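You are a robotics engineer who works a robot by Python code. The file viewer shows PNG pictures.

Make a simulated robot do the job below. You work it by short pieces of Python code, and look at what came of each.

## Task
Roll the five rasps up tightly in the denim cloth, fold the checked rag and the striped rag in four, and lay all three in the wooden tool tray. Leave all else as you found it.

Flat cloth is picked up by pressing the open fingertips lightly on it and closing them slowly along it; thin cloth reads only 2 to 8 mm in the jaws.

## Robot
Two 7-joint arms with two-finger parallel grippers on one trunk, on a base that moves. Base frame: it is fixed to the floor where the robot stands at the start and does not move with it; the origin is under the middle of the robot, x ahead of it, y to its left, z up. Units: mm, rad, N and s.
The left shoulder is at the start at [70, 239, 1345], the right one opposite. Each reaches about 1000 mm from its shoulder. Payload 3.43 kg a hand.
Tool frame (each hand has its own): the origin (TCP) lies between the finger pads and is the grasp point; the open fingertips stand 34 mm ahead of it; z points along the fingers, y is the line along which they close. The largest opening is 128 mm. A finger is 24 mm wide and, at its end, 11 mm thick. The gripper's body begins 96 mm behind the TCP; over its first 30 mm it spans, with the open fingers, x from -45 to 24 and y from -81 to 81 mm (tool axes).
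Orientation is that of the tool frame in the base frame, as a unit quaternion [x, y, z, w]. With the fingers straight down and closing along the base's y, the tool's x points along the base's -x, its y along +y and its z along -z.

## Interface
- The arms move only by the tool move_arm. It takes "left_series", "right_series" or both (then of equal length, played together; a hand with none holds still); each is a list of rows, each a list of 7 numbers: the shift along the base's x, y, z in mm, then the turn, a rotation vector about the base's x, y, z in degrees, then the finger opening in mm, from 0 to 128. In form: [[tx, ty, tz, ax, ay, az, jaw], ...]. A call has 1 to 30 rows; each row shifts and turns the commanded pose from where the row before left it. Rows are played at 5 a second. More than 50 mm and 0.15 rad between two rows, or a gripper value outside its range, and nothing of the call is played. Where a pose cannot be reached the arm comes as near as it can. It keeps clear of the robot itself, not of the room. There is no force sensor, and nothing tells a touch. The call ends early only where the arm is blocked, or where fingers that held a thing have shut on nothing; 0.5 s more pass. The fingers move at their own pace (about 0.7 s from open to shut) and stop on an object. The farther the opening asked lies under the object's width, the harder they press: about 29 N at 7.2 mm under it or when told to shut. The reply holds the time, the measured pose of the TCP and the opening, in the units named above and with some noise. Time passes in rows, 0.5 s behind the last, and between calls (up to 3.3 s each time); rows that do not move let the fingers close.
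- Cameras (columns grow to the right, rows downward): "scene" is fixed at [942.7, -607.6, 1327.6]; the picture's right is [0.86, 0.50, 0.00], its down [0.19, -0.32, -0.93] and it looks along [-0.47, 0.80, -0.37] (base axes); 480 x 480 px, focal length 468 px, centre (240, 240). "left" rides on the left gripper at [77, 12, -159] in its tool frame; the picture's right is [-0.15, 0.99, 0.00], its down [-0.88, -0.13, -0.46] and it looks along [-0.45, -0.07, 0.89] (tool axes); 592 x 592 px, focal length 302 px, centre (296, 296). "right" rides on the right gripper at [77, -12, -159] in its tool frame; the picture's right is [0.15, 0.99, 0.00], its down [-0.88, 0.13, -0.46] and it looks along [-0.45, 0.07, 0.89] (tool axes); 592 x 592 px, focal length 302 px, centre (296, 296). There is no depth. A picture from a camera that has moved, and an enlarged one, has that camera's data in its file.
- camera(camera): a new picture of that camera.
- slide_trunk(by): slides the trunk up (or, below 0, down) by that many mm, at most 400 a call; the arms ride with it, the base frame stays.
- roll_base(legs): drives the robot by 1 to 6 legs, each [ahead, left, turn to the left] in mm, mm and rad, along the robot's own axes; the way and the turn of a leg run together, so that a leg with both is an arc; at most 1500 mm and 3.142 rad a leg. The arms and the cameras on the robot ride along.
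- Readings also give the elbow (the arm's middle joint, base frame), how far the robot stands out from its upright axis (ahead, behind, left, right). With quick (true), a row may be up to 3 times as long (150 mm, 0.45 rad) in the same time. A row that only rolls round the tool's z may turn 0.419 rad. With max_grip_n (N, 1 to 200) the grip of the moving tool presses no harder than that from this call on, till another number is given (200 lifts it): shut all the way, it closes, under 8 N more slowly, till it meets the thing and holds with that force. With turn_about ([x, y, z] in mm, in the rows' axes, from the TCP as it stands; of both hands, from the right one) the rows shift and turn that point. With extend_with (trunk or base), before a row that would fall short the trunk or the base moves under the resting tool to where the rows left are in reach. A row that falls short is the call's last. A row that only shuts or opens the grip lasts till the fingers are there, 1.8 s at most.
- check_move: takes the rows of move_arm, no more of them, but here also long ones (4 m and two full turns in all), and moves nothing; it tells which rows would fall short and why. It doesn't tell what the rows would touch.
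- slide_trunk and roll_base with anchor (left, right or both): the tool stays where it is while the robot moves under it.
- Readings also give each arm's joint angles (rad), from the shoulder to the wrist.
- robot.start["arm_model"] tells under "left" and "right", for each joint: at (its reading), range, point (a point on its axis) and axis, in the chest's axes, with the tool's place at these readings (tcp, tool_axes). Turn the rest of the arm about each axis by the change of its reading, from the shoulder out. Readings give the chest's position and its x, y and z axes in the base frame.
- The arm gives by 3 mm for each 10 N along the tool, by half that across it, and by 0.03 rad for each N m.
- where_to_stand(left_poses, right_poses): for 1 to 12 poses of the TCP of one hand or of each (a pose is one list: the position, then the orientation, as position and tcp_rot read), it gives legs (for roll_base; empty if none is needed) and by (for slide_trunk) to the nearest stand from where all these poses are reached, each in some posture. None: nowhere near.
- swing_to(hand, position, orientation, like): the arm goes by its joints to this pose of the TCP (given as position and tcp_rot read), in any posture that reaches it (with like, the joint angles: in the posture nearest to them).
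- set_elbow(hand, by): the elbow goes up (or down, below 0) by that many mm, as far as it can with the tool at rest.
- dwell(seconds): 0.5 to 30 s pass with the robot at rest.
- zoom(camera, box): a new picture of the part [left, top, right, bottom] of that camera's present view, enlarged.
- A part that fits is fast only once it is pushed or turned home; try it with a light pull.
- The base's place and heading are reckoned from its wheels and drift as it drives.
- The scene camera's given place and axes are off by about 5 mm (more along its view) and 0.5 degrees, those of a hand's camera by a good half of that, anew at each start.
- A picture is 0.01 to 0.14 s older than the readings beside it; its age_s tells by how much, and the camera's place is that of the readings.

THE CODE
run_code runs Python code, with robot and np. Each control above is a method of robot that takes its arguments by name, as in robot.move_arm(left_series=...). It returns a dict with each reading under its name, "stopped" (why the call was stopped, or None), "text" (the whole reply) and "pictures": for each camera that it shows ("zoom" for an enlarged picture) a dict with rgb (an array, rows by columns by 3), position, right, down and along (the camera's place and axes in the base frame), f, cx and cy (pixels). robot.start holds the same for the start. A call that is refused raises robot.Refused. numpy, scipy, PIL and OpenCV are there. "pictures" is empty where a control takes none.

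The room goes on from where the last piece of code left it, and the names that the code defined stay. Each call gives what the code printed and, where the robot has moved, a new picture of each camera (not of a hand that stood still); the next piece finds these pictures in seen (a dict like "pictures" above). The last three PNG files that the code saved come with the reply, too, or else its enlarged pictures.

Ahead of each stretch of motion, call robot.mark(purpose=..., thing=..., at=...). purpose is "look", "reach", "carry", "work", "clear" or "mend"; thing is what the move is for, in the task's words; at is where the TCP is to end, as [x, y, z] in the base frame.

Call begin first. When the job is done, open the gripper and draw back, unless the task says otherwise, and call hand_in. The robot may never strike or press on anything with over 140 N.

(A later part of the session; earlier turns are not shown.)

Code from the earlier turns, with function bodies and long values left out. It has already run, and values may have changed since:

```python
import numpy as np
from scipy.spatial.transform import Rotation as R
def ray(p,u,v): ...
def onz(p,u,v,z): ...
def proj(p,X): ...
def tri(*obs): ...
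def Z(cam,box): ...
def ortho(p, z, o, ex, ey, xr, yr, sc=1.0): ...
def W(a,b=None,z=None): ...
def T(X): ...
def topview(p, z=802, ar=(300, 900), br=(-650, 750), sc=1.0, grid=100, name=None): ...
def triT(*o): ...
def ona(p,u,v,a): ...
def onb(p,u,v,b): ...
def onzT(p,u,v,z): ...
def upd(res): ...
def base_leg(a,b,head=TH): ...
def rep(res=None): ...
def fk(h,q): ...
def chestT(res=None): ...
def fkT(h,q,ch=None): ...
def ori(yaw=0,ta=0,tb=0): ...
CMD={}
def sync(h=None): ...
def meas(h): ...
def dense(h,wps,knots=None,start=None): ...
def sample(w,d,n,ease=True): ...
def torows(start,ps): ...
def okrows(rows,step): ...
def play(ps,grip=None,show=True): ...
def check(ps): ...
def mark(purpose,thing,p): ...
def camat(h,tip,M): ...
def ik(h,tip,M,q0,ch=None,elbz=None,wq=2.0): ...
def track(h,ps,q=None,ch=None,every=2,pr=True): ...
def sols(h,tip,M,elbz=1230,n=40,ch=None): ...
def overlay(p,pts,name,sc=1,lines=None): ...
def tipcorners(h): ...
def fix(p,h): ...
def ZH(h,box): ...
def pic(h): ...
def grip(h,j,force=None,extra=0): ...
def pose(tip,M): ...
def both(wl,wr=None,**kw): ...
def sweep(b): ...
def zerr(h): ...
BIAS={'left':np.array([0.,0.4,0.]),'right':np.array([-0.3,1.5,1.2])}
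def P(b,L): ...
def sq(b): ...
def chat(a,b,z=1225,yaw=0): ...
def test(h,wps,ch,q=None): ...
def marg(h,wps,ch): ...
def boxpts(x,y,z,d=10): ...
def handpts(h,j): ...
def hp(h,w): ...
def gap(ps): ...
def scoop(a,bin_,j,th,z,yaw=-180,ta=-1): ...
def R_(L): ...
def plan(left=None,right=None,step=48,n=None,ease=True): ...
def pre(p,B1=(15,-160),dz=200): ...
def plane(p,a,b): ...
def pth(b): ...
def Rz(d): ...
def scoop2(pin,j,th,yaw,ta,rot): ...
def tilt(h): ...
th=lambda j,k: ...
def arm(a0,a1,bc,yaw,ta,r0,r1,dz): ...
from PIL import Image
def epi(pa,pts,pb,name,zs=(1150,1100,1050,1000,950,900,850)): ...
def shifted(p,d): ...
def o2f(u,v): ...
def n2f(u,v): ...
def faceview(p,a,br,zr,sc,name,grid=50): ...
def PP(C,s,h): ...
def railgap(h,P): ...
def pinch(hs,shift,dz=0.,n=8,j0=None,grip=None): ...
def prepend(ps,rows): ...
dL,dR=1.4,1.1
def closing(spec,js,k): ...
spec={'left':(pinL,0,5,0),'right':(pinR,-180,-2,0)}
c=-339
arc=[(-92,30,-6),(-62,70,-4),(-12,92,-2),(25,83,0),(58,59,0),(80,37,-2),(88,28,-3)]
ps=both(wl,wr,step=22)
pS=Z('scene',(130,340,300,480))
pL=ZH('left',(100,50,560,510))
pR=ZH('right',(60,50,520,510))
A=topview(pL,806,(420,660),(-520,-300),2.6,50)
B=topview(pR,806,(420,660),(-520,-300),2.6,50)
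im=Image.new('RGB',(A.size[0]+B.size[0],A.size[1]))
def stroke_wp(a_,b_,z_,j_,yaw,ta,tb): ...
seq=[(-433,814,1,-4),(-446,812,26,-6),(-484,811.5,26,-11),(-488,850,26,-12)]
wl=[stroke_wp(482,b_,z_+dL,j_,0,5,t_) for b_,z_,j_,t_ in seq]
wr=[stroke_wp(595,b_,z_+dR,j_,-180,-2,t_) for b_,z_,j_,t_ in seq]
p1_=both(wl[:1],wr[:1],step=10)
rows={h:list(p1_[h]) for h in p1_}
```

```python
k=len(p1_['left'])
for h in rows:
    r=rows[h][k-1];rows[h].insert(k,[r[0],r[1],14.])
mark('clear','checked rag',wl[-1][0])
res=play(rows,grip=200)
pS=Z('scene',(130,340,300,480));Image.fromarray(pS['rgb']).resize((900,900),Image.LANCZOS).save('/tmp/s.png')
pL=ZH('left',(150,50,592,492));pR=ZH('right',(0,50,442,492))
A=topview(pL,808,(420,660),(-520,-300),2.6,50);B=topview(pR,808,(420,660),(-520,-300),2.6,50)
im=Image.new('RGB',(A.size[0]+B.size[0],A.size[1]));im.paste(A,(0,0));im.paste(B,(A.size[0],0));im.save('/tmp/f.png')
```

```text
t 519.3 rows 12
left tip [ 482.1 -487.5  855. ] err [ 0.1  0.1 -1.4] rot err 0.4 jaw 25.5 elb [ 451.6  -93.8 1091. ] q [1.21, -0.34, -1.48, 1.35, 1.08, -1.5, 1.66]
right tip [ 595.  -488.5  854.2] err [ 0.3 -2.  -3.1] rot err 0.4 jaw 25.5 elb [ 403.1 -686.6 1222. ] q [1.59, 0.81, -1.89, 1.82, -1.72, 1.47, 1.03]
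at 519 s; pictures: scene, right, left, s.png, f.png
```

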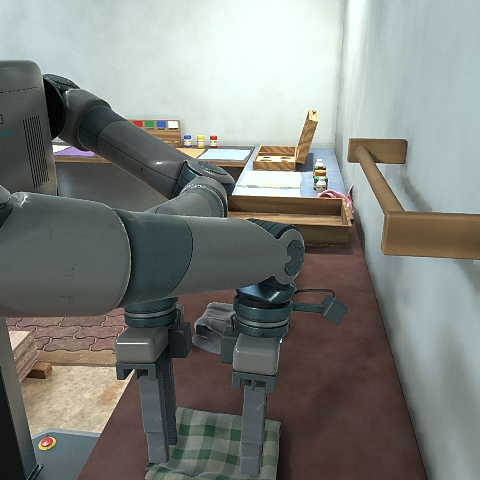

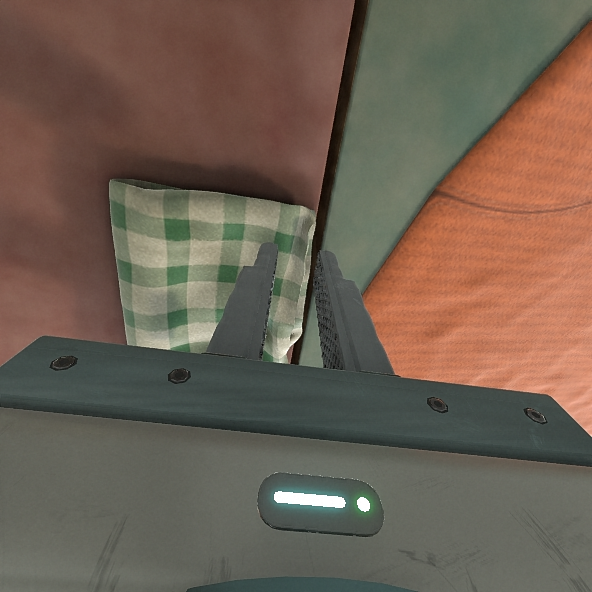

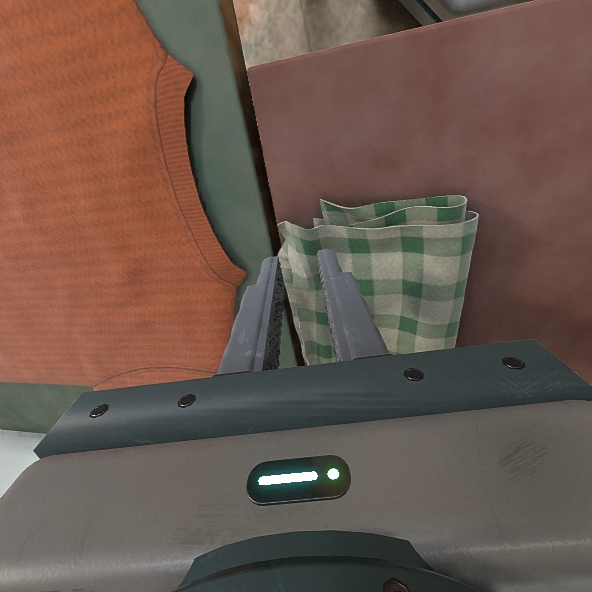

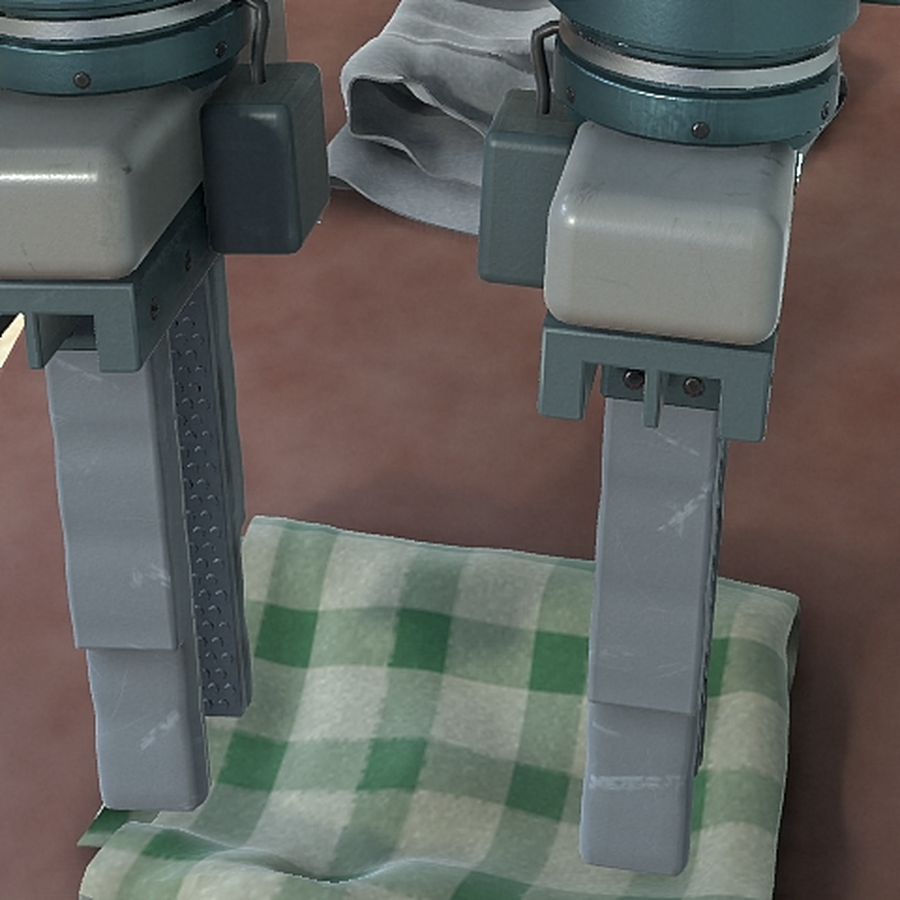

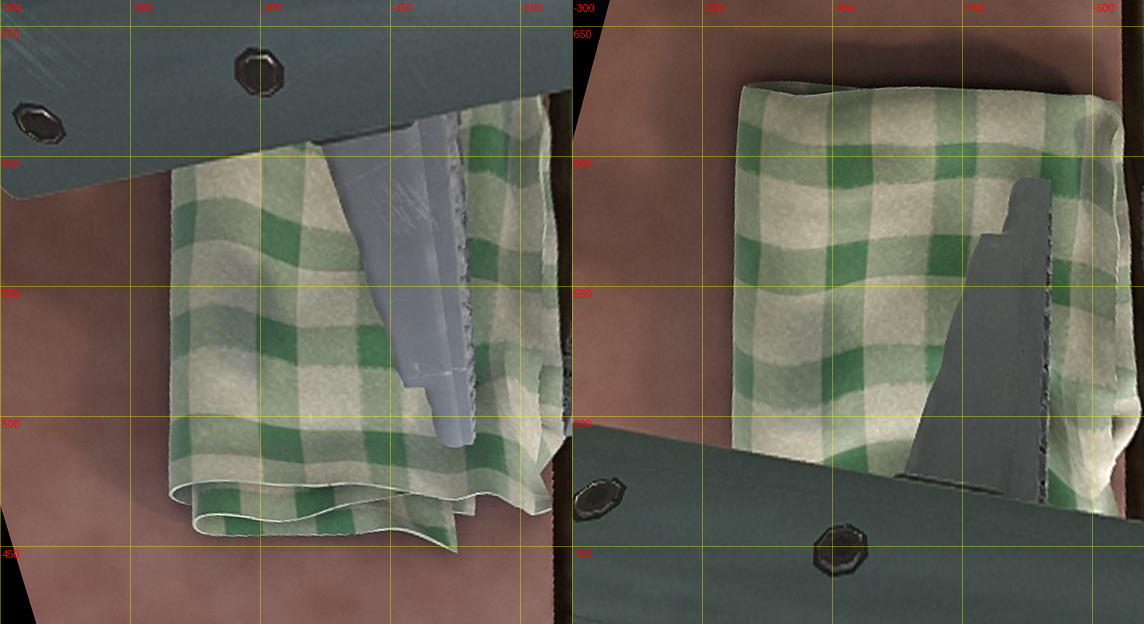

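```python
pL=ZH('left',(270,170,500,400));Image.fromarray(pL['rgb']).resize((900,900),Image.LANCZOS).save('/tmp/l.png')
pR=ZH('right',(95,150,335,390));Image.fromarray(pR['rgb']).resize((900,900),Image.LANCZOS).save('/tmp/r.png')
pS=Z('scene',(135,395,290,480));Image.fromarray(pS['rgb']).resize((900,900),Image.LANCZOS).save('/tmp/s.png')
print(T(pL['position']),T(pR['position']),pS['rgb'].shape)
```

```text
[ 386.5 -440.6 1036.8] [ 675.6 -438.5 1039.3] (480, 480, 3)
at 519 s; pictures: l.png, r.png, s.png
```

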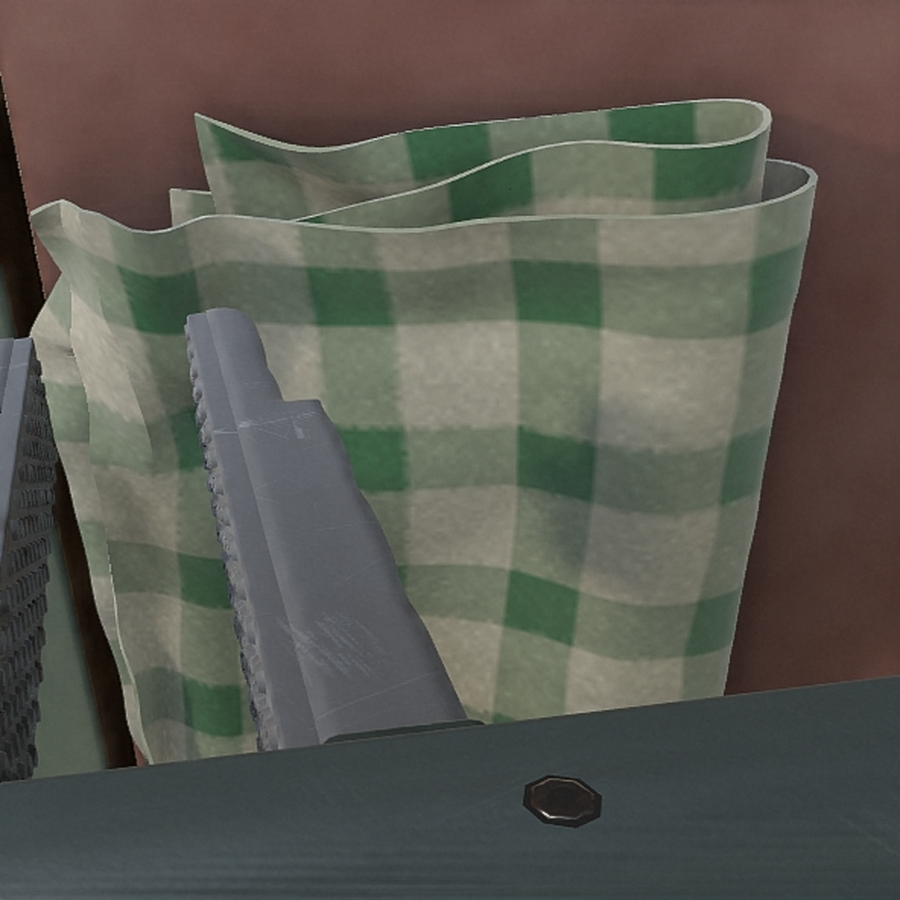

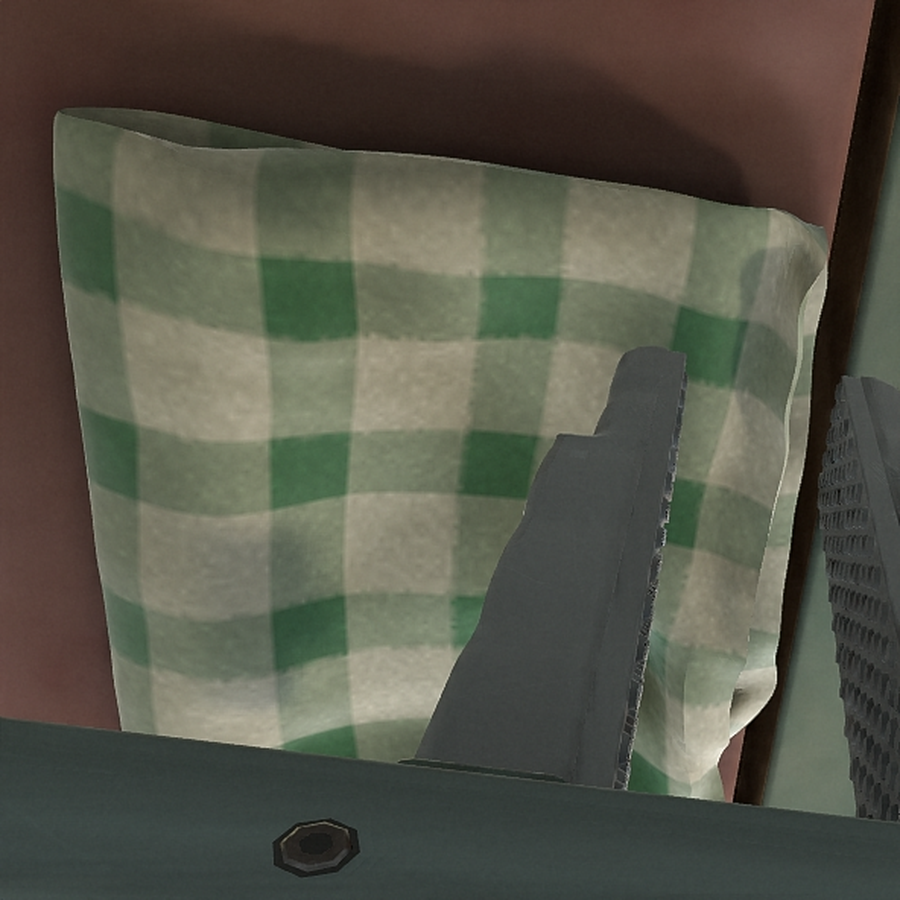

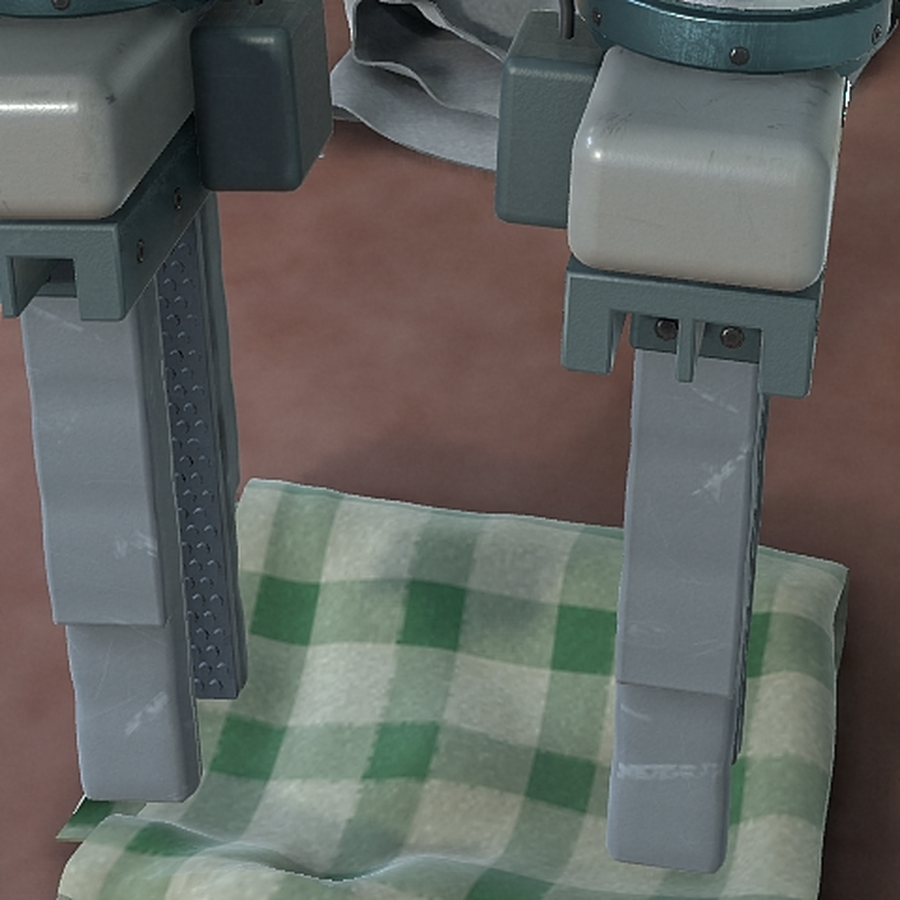

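```python
f=592/900
for l_,r_ in [((555,462),(308,640)),((543,605),(312,468)),((365,458),(478,620)),((740,470),(130,630)),((715,628),(113,455))]:
    print(triT((pL,l_[0]*f,l_[1]*f),(pR,r_[0]*f,r_[1]*f)))
```

```text
(array([ 522. , -406.6,  818.9]), [1.4, 1.4])
(array([ 562.4, -407.5,  814.7]), [0.6, 0.6])
(array([ 523.5, -443.9,  812.4]), [2.2, 2.2])
(array([ 524.9, -371.7,  819.7]), [1.8, 1.8])
(array([ 565.6, -372.1,  819. ]), [1.2, 1.2])
at 519 s; pictures: none, as the robot has not moved
```

```python
seq=[(-452,836,26,-10),(-422,819,26,-8),(-414,811,26,-8),(-391,811,26,-8),(-383,832,26,-7),(-300,900,30,-2)]
wl=[stroke_wp(490,b_,z_+dL,j_,0,5,t_) for b_,z_,j_,t_ in seq]
wr=[stroke_wp(598,b_,z_+dR,j_,-180,-2,t_) for b_,z_,j_,t_ in seq]
def chain(segs):
    "segs: list of (wl,wr,step); planned one after the other without moving"
    keep={h:list(CMD[h]) for h in CMD};out={}
    for wl_,wr_,st in segs:
        p=both(wl_,wr_,step=st)
        for h in p: out.setdefault(h,[]).extend(p[h]);CMD[h]=list(p[h][-1])
    for h in keep: CMD[h]=keep[h]
    return out
ps=chain([(wl[:3],wr[:3],26),(wl[3:4],wr[3:4],9),(wl[4:],wr[4:],34)])
print(gap(ps));check(ps)
mark('mend','checked rag',wl[3][0])
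res=play(ps)
pL=pic('left');pR=pic('right')
A=topview(pL,812,(400,660),(-530,50),1.8,50);B=topview(pR,812,(400,660),(-530,50),1.8,50)
im=Image.new('RGB',(A.size[0],A.size[1]*2));im.paste(A,(0,0));im.paste(B,(0,A.size[1]));im.save('/tmp/f.png')
```

```text
[30, 27, 27, 27, 27, 27, 27, 27, 27, 27, 27, 27, 27, 27, 27]
15 rows: every row is in reach
t 523.6 rows 15
left tip [ 489.9 -299.7  901.2] err [-0.1 -0.1 -1.1] rot err 0.2 jaw 28.5 elb [ 495.5   42.9 1116. ] q [1.3, -0.01, -1.44, 1.8, 1.24, -1.74, 1.75]
right tip [ 597.7 -299.9  900.4] err [-0.  -1.4 -2.8] rot err 0.4 jaw 28.5 elb [ 467. -593. 1231.] q [1.6, 0.55, -1.76, 1.8, -1.57, 1.45, 1.25]
at 524 s; pictures: scene, right, left, f.png
```

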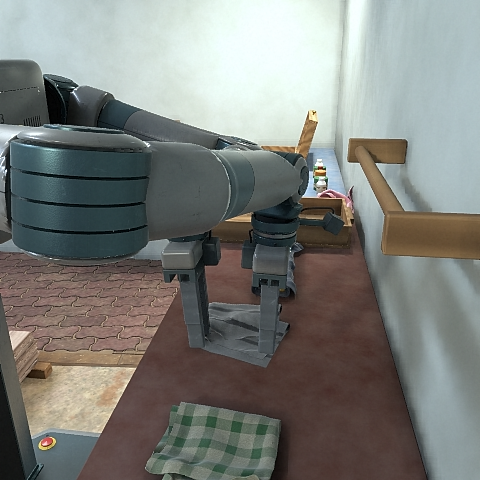

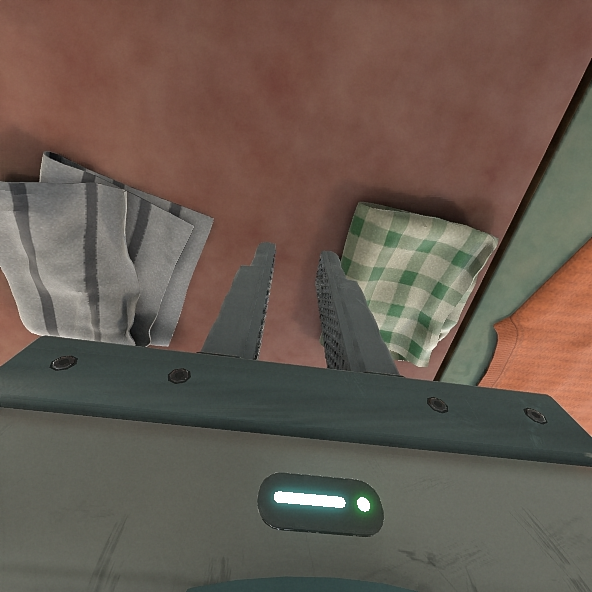

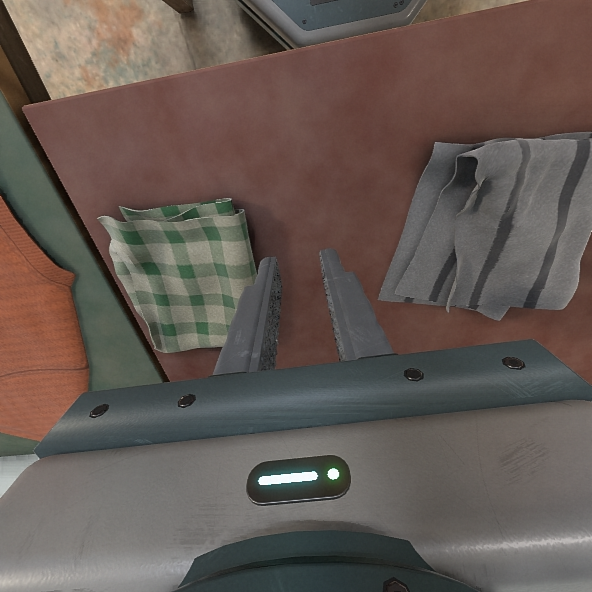

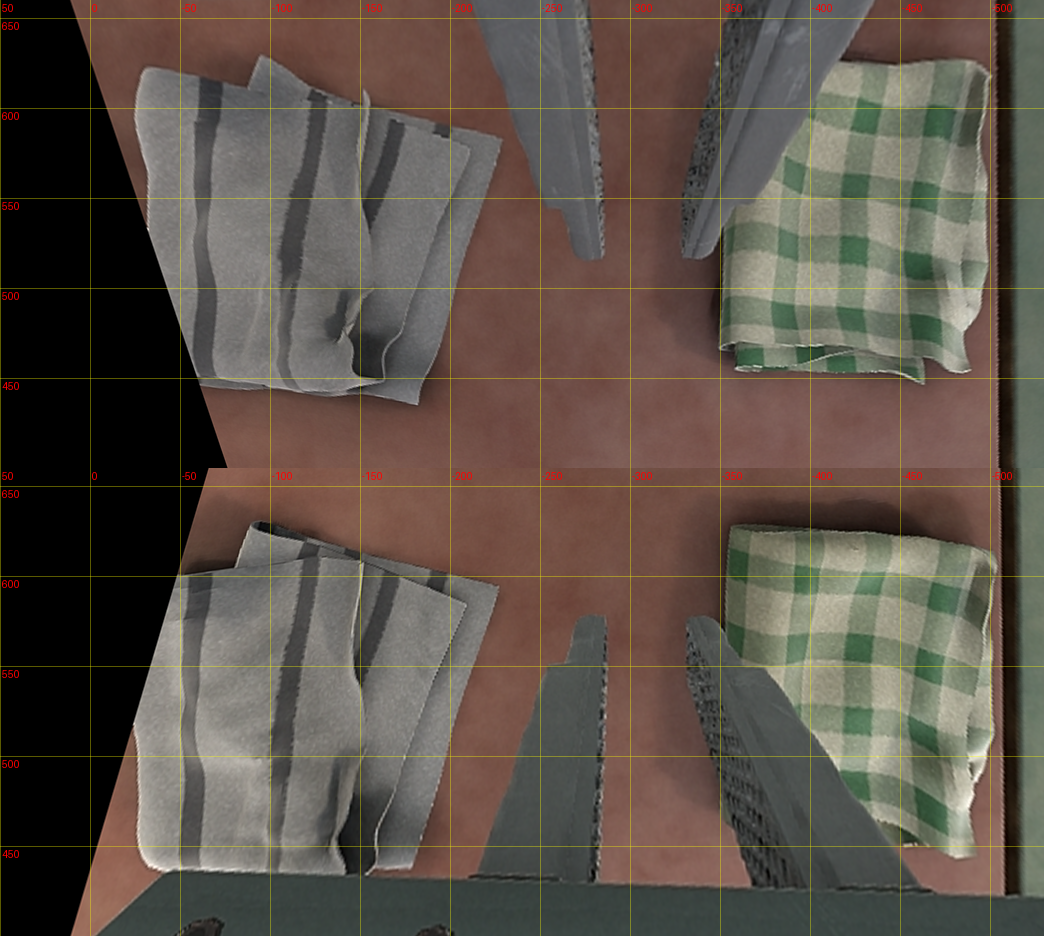

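```python
pL=ZH('left',(370,110,592,332));Image.fromarray(pL['rgb']).resize((900,900),Image.LANCZOS).save('/tmp/l.png')
pR=ZH('right',(0,135,225,360));Image.fromarray(pR['rgb']).resize((900,900),Image.LANCZOS).save('/tmp/r.png')
pS=Z('scene',(180,275,300,395));Image.fromarray(pS['rgb']).resize((900,900),Image.LANCZOS).save('/tmp/s.png')
print(T(pL['position']),T(pR['position']))
```

```text
[ 394.3 -283.9 1088.4] [ 677.9 -281.4 1091.3]
at 524 s; pictures: l.png, r.png, s.png
```

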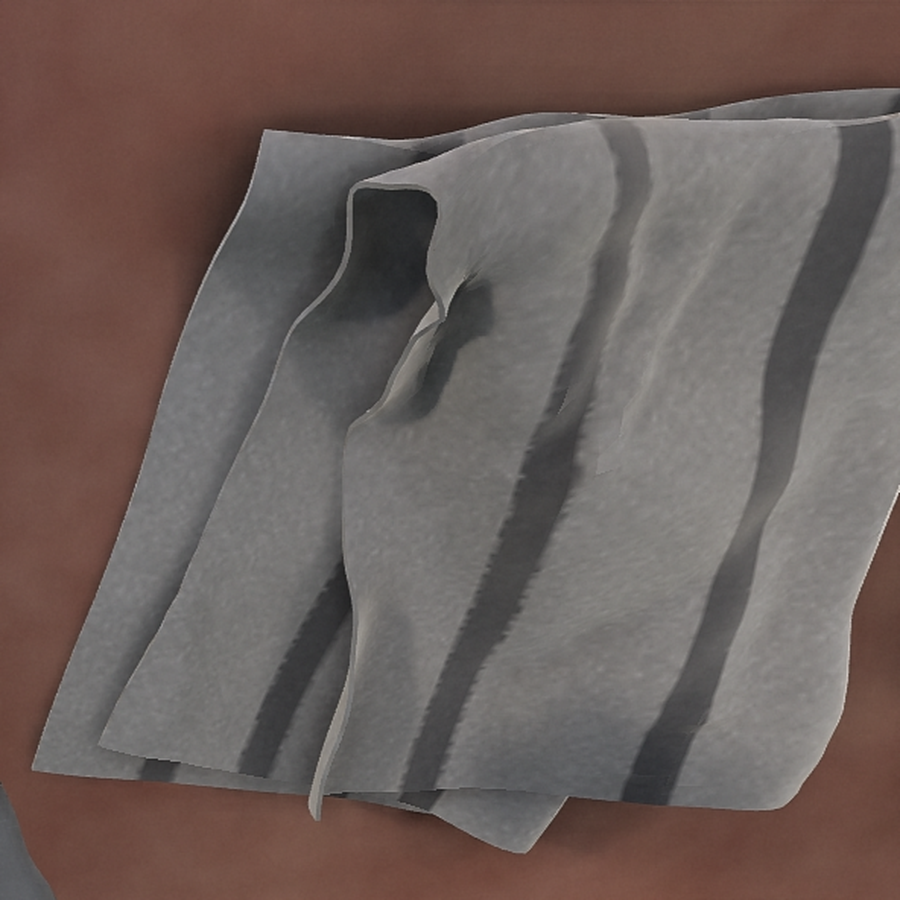

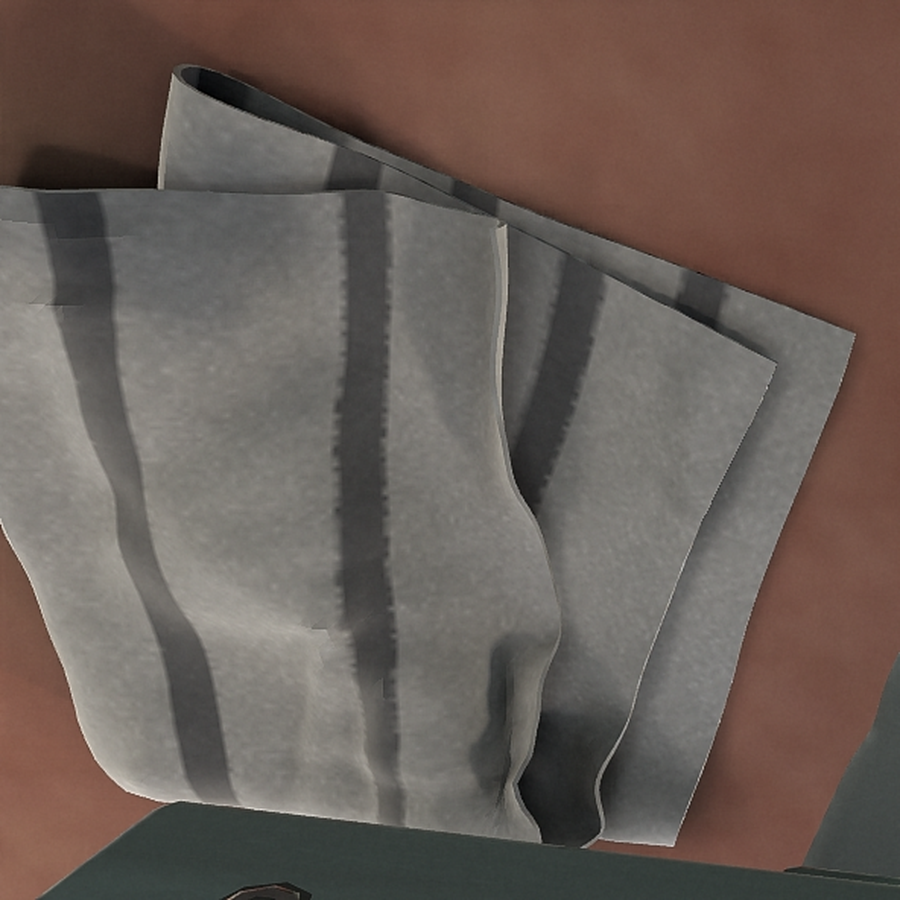

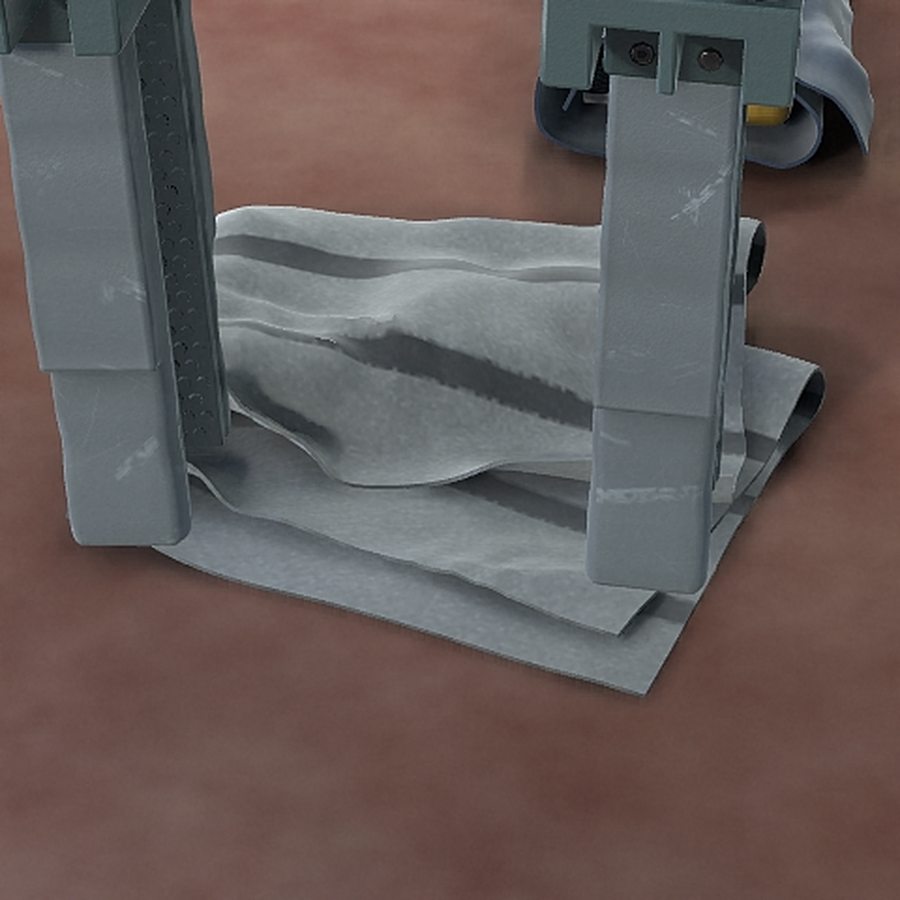

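```python
f=592/900
pts={}
for nm,l_,r_ in [('L2far',(33,768),(855,333)),('L3far',(100,745),(776,363)),('L4far',(316,820),(505,226)),('L2near',(263,130),(677,846)),('L3a',(293,330),(630,718)),('L3b',(348,255),(597,785)),('L3c',(352,188),(603,835)),('L4d',(433,195),(540,835)),('L4c',(440,305),(510,785)),('L4b',(350,430),(558,635)),('L4a',(355,600),(525,500)),('spine inner',(527,852),(180,68))]:
    X,e=triT((pL,l_[0]*f,l_[1]*f),(pR,r_[0]*f,r_[1]*f));pts[nm]=X;print(nm,X,e)
ln=lambda L:sum(np.linalg.norm(pts[a_]-pts[b_]) for a_,b_ in zip(L,L[1:]))
print('L3',ln(['L3far','L3a','L3b','L3c']),'gap',ln(['L3c','L4d']),'L4',ln(['L4d','L4c','L4b','L4a','L4far']),'L2',ln(['L2far','L2near']))
for u_,v_ in [(500,135),(610,120),(750,120),(870,120)]: print(onzT(pL,u_*f,v_*f,825),onzT(pL,u_*f,v_*f,815))
for u_,v_ in [(330,135),(400,140),(530,115),(700,112),(880,90)]: print('low',onzT(pL,u_*f,v_*f,806))
```

```text
L2far [ 591.  -225.2  799.6] [0.7, 0.7]
L3far [ 582.6 -208.   804.5] [1.0, 1.0]
L4far [ 608.2 -153.1  814.5] [0.6, 0.6]
L2near [ 435.8 -179.5  808.8] [1.2, 1.2]
L3a [ 477.7 -168.5  806.7] [1.4, 1.4]
L3b [ 461.1 -162.3  816.1] [1.7, 1.7]
L3c [ 447.3 -164.7  820.2] [2.0, 2.0]
L4d [ 449.9 -150.8  825.5] [2.4, 2.4]
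L4c [ 470.1 -148.1  830.5] [2.9, 2.9]
L4b [ 502.4 -152.9  807.4] [2.0, 2.0]
L4a [ 543.1 -150.4  813.6] [1.0, 1.0]
spine inner [630.  -92.  811.5] [1.6, 1.6]
L3 146.78893971934588 gap 15.024487989490973 L4 167.32205261064198 L2 162.05328228888345
[ 440.8 -142.5  825. ] [ 442.6 -137.1  815. ]
[ 441.2 -122.6  825. ] [ 443.  -116.5  815. ]
[445.1 -96.9 825. ] [447.  -89.8 815. ]
[448.4 -74.9 825. ] [450.4 -66.9 815. ]
low [ 439.1 -166.3  806. ]
low [ 442.1 -152.1  806. ]
low [ 441.3 -127.   806. ]
low [445.7 -93.6 806. ]
low [446.9 -59.7 806. ]
at 524 s; pictures: none, as the robot has not moved
```

```python
MV=ori(-86,0,0)
wl=[((470,-225,900),ori(-22,3,0),32),((456,-150,880),ori(-70,0,0),36),((455,-130,856),MV,36)]
wr=[((600,-335,905),ori(-165,-1,0),30),((545,-365,895),ori(-122,0,0),32),((470,-345,885),ori(-104,0,0),34)]
ps=both(wl,wr,step=36);print(gap(ps),min(railgap('right',ps['right'])));check(ps)
mark('reach','striped rag',(455,-130,813))
if min(gap(ps))>=24: res=play(ps)
pS=Z('scene',(180,275,300,395));Image.fromarray(pS['rgb']).resize((900,900),Image.LANCZOS).save('/tmp/s.png')
```

```text
[30, 41, 54, 63, 75, 89, 100, 103, 107, 94, 67, 51, 47] 34
13 rows: every row is in reach
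t 526.7 rows 13
left tip [ 454.8 -129.2  854.6] err [-0.2  0.4 -1.4] rot err 0.4 jaw 34.6 elb [ 479.1  208.9 1125. ] q [1.32, 0.38, -1.59, 2.13, 1.32, -1.6, 0.24]
right tip [ 469.8 -344.3  883.7] err [ 0.1 -0.8 -2.5] rot err 0.2 jaw 34.6 elb [ 415.9 -671.4 1225. ] q [1.59, 0.76, -1.83, 2.27, -1.72, 1.38, 0.2]
at 527 s; pictures: scene, right, left, s.png
```

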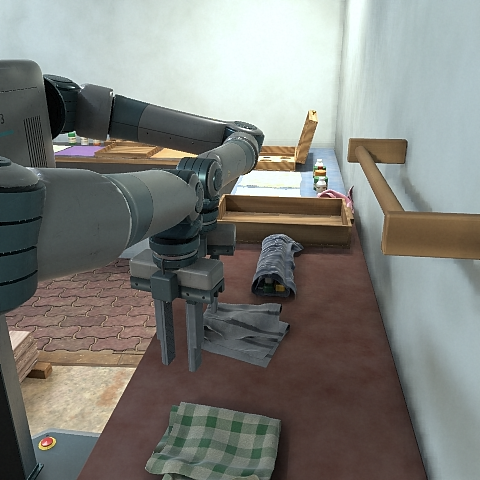

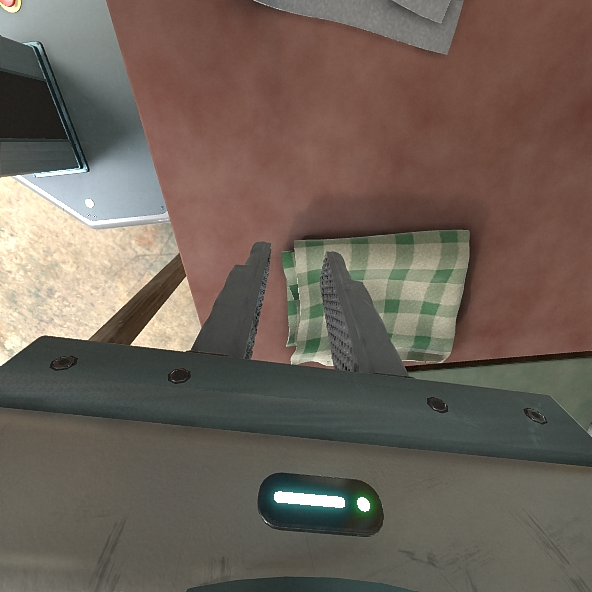

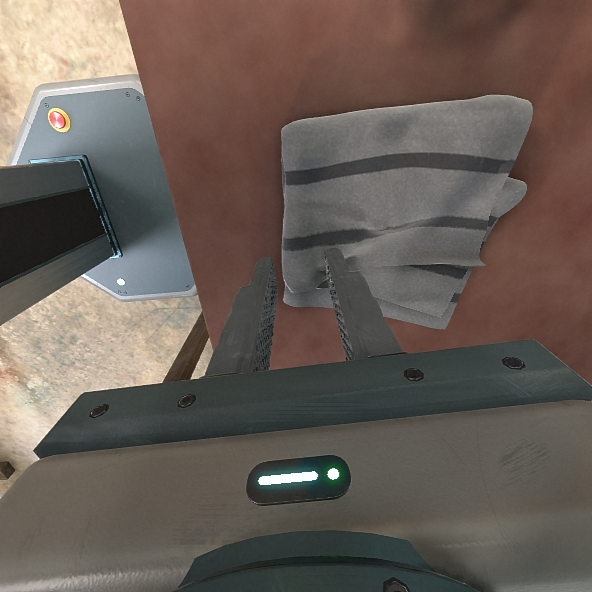

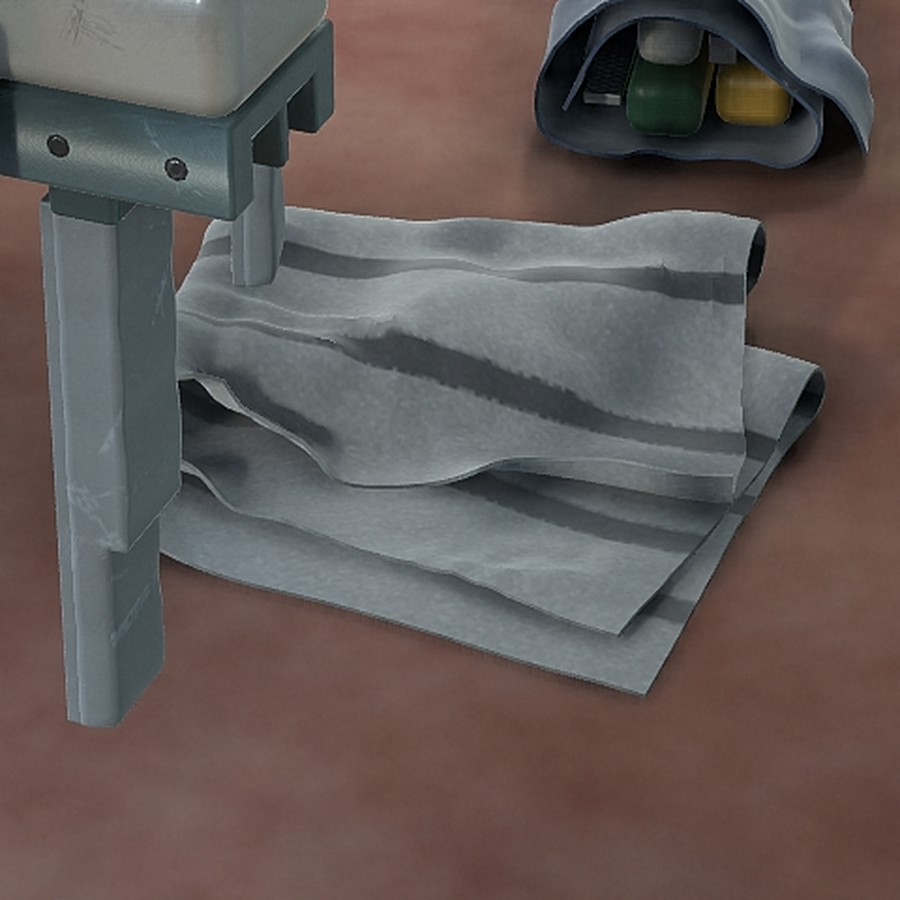

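```python
pL=ZH('left',(230,150,410,330))
topview(pL,820,(410,520),(-200,-80),6,10,'/tmp/f.png')
```

```text
at 527 s; pictures: f.png
```

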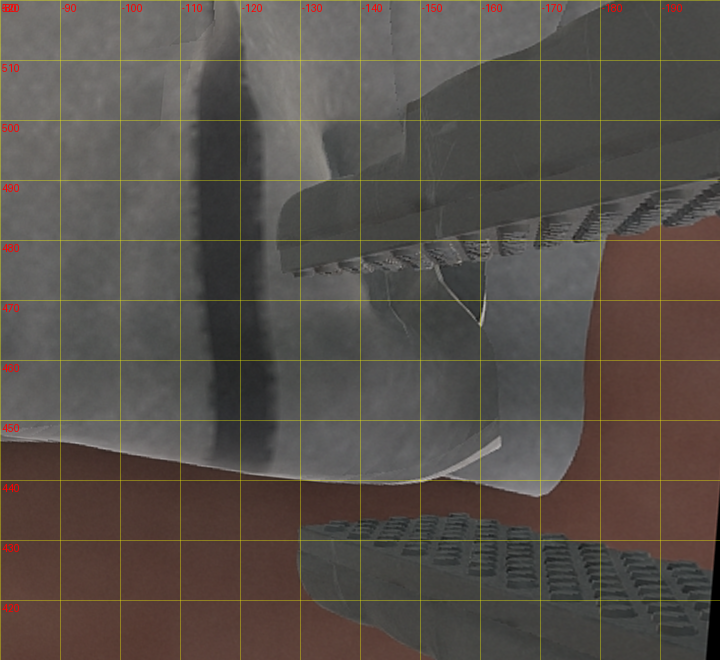

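```python
MV=ori(-94,0,0)
ps=both([((455,-130,813.5+dL),MV,36)],None,step=18);res=play(ps)
def softpinch(hs,shift,js,grip=10,dz=0):
    ps={};ps2={}
    for h in hs:
        p,M,j=CMD[h]
        ps[h]=[[p+np.array(shift[h])*(j-ji)/2+[0,0,dz],M,float(ji)] for ji in js]
        ps2[h]=[[ps[h][-1][0],M,1.0]]*2
    play(ps,grip=200,show=False);return play(ps2,grip=grip)
res=softpinch(['left'],{'left':(-0.9,0,0)},[31,26,21,16,12,8])
pL=ZH('left',(220,180,380,340));Image.fromarray(pL['rgb']).save('/tmp/l.png')
```

```text
t 528.0 rows 4
left tip [ 454.6 -129.2  813.9] err [-0.4  0.4 -1. ] rot err 0.4 jaw 34.6 elb [ 473.9  206.8 1104. ] q [1.27, 0.37, -1.65, 2.09, 1.23, -1.56, 0.09]
t 530.3 rows 2
left tip [ 441.9 -129.   813.4] err [-0.5  0.6 -1.5] rot err 0.3 jaw 8.4 elb [ 472.   207.5 1100. ] q [1.26, 0.38, -1.65, 2.13, 1.22, -1.56, 0.12]
at 530 s; pictures: scene, left, l.png
```

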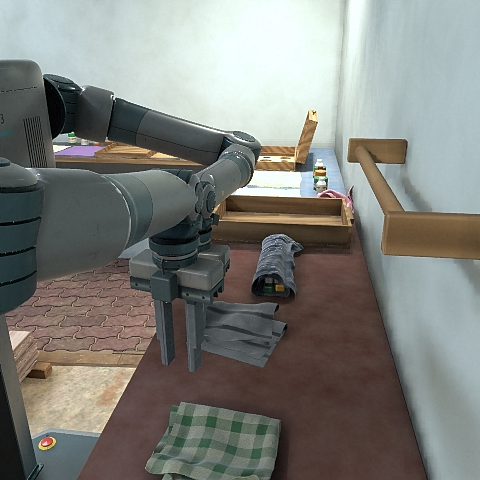

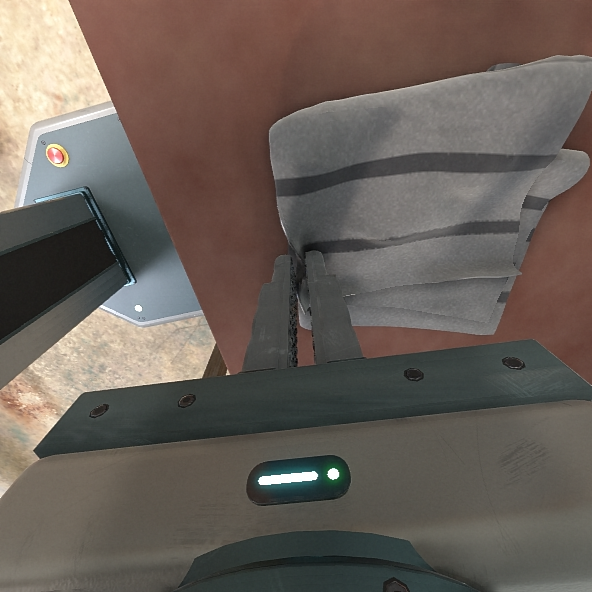

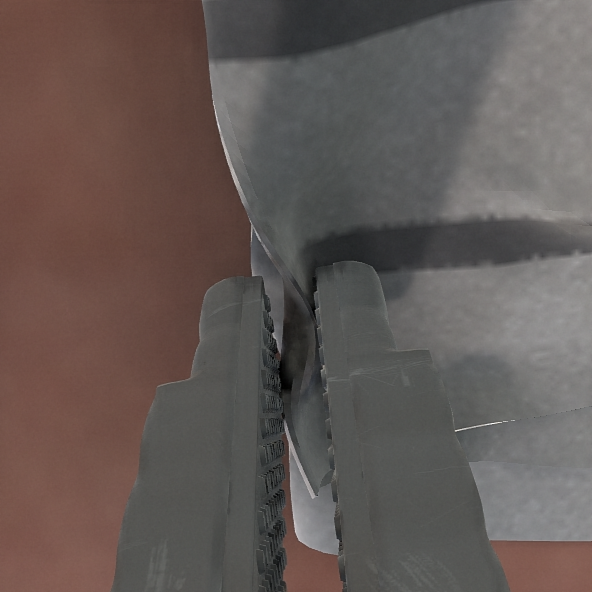

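```python
p,M,j=CMD['left']
res=play({'left':[[p,M,0.]]},grip=18)
pL=ZH('left',(220,180,380,340));Image.fromarray(pL['rgb']).save('/tmp/l.png')
```

```text
t 531.1 rows 1
left tip [ 441.8 -129.5  813.7] err [-0.6  0.1 -1.2] rot err 0.3 jaw 6.5 elb [ 472.9  207.2 1100. ] q [1.26, 0.37, -1.65, 2.13, 1.23, -1.56, 0.12]
at 531 s; pictures: scene, l.png
```

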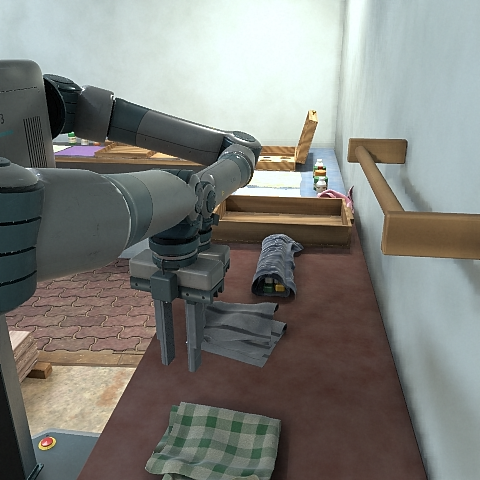

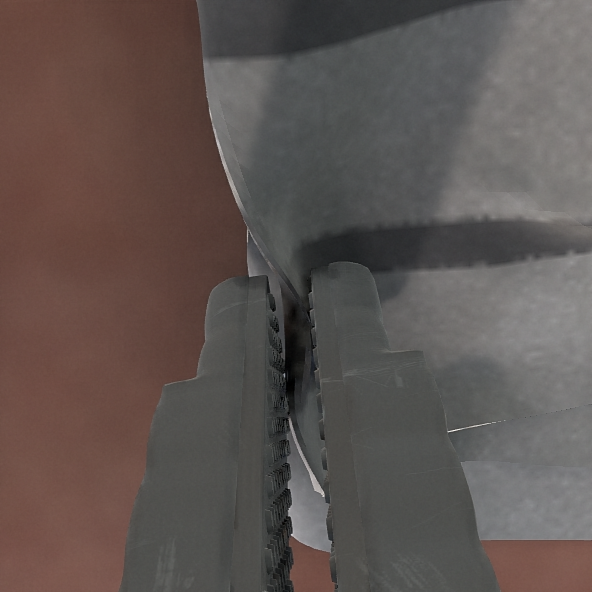

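```python
wl=[((446,-122,850),ori(-82,0,0),0),((466,-72,892),ori(-45,0,0),0),((482,-25,905),ori(-8,0,0),0)]
wr=[((468,-335,882),ori(-103,0,1),34),((460,-285,875),ori(-100,0,6),34),((452,-215,862),ori(-98,0,12),34)]
ps=both(wl,wr,step=26);print(gap(ps));check(ps)
mark('mend','striped rag',wl[-1][0])
if min(gap(ps))>=24: res=play(ps)
pS=Z('scene',(160,255,310,405));Image.fromarray(pS['rgb']).resize((900,900),Image.LANCZOS).save('/tmp/s.png')
```

```text
[48, 49, 50, 53, 58, 58, 53, 51, 53, 53, 54, 54, 55]
13 rows: every row is in reach
t 535.0 rows 13
left tip [481.6 -24.7 904. ] err [-0.4 -0.1 -1. ] rot err 0.3 jaw 2.7 elb [ 435.   308.5 1139. ] q [1.31, 0.63, -1.41, 2.21, 1.4, -1.7, 1.4]
right tip [ 451.8 -214.6  860.6] err [ 0.1 -1.1 -2.6] rot err 0.1 jaw 34.6 elb [ 458.8 -604.8 1180. ] q [1.47, 0.58, -1.76, 2.25, -1.83, 1.23, 0.28]
at 535 s; pictures: scene, right, left, s.png
```

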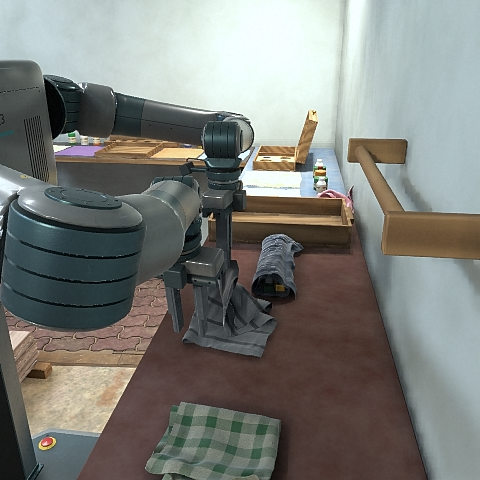

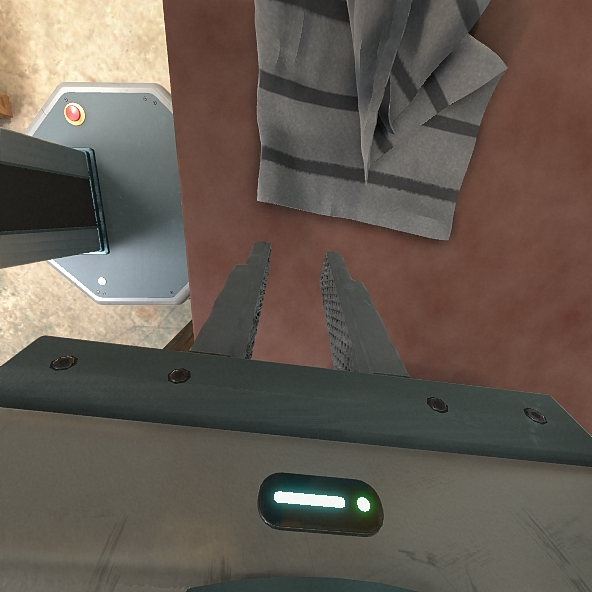

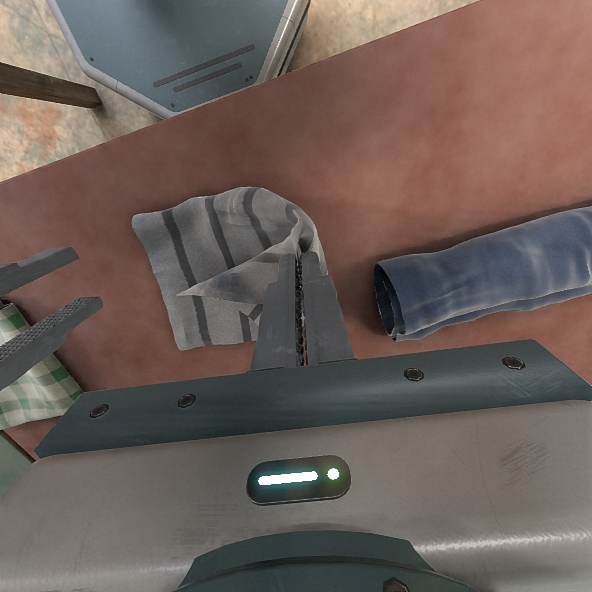

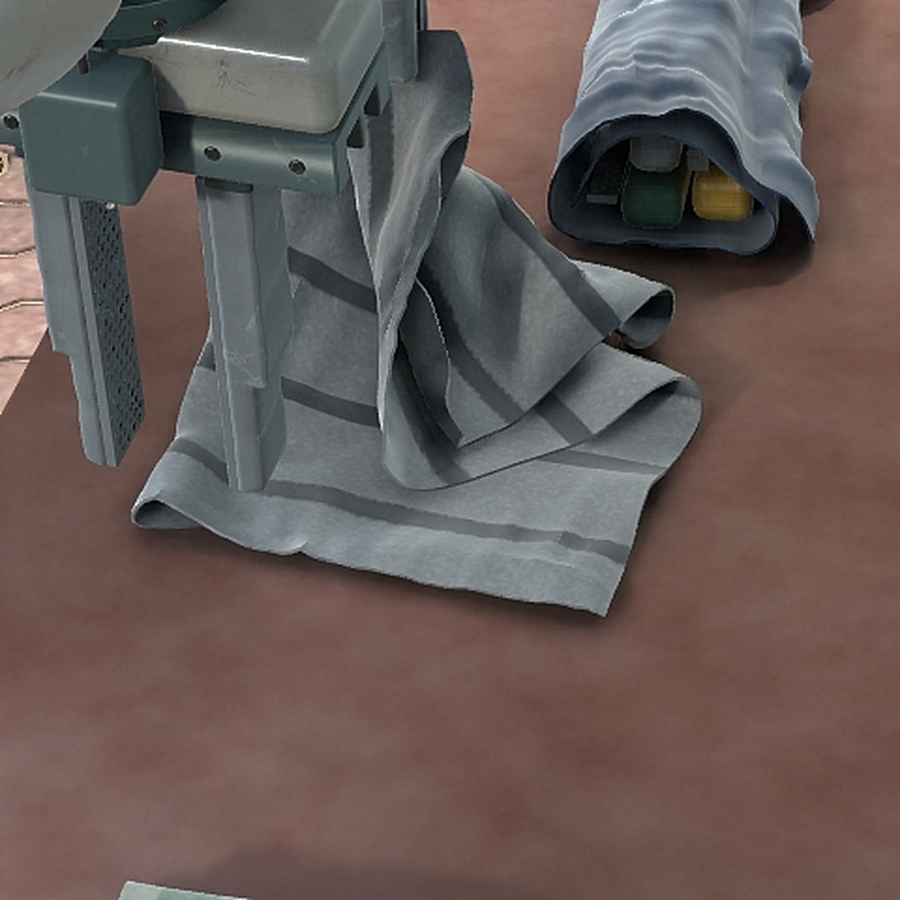

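```python
pR=ZH('right',(230,40,470,280));pL=ZH('left',(110,170,310,370))
topview(pR,808,(400,620),(-220,-80),4,20,'/tmp/f.png')
Image.fromarray(pR['rgb']).save('/tmp/r.png');Image.fromarray(pL['rgb']).save('/tmp/l.png')
pR0=seen['right'];pL0=seen['left']
print(triT((fix(pR0,'right'),258,201),(fix(pL0,'left'),134,215)),triT((fix(pR0,'right'),450,240),(fix(pL0,'left'),180,350)))
```

```text
(array([ 420.3, -171.2,  806.4]), [0.0, 0.0]) (array([ 580.1, -201.7,  806.5]), [1.9, 1.9])
at 535 s; pictures: f.png, r.png, l.png
```

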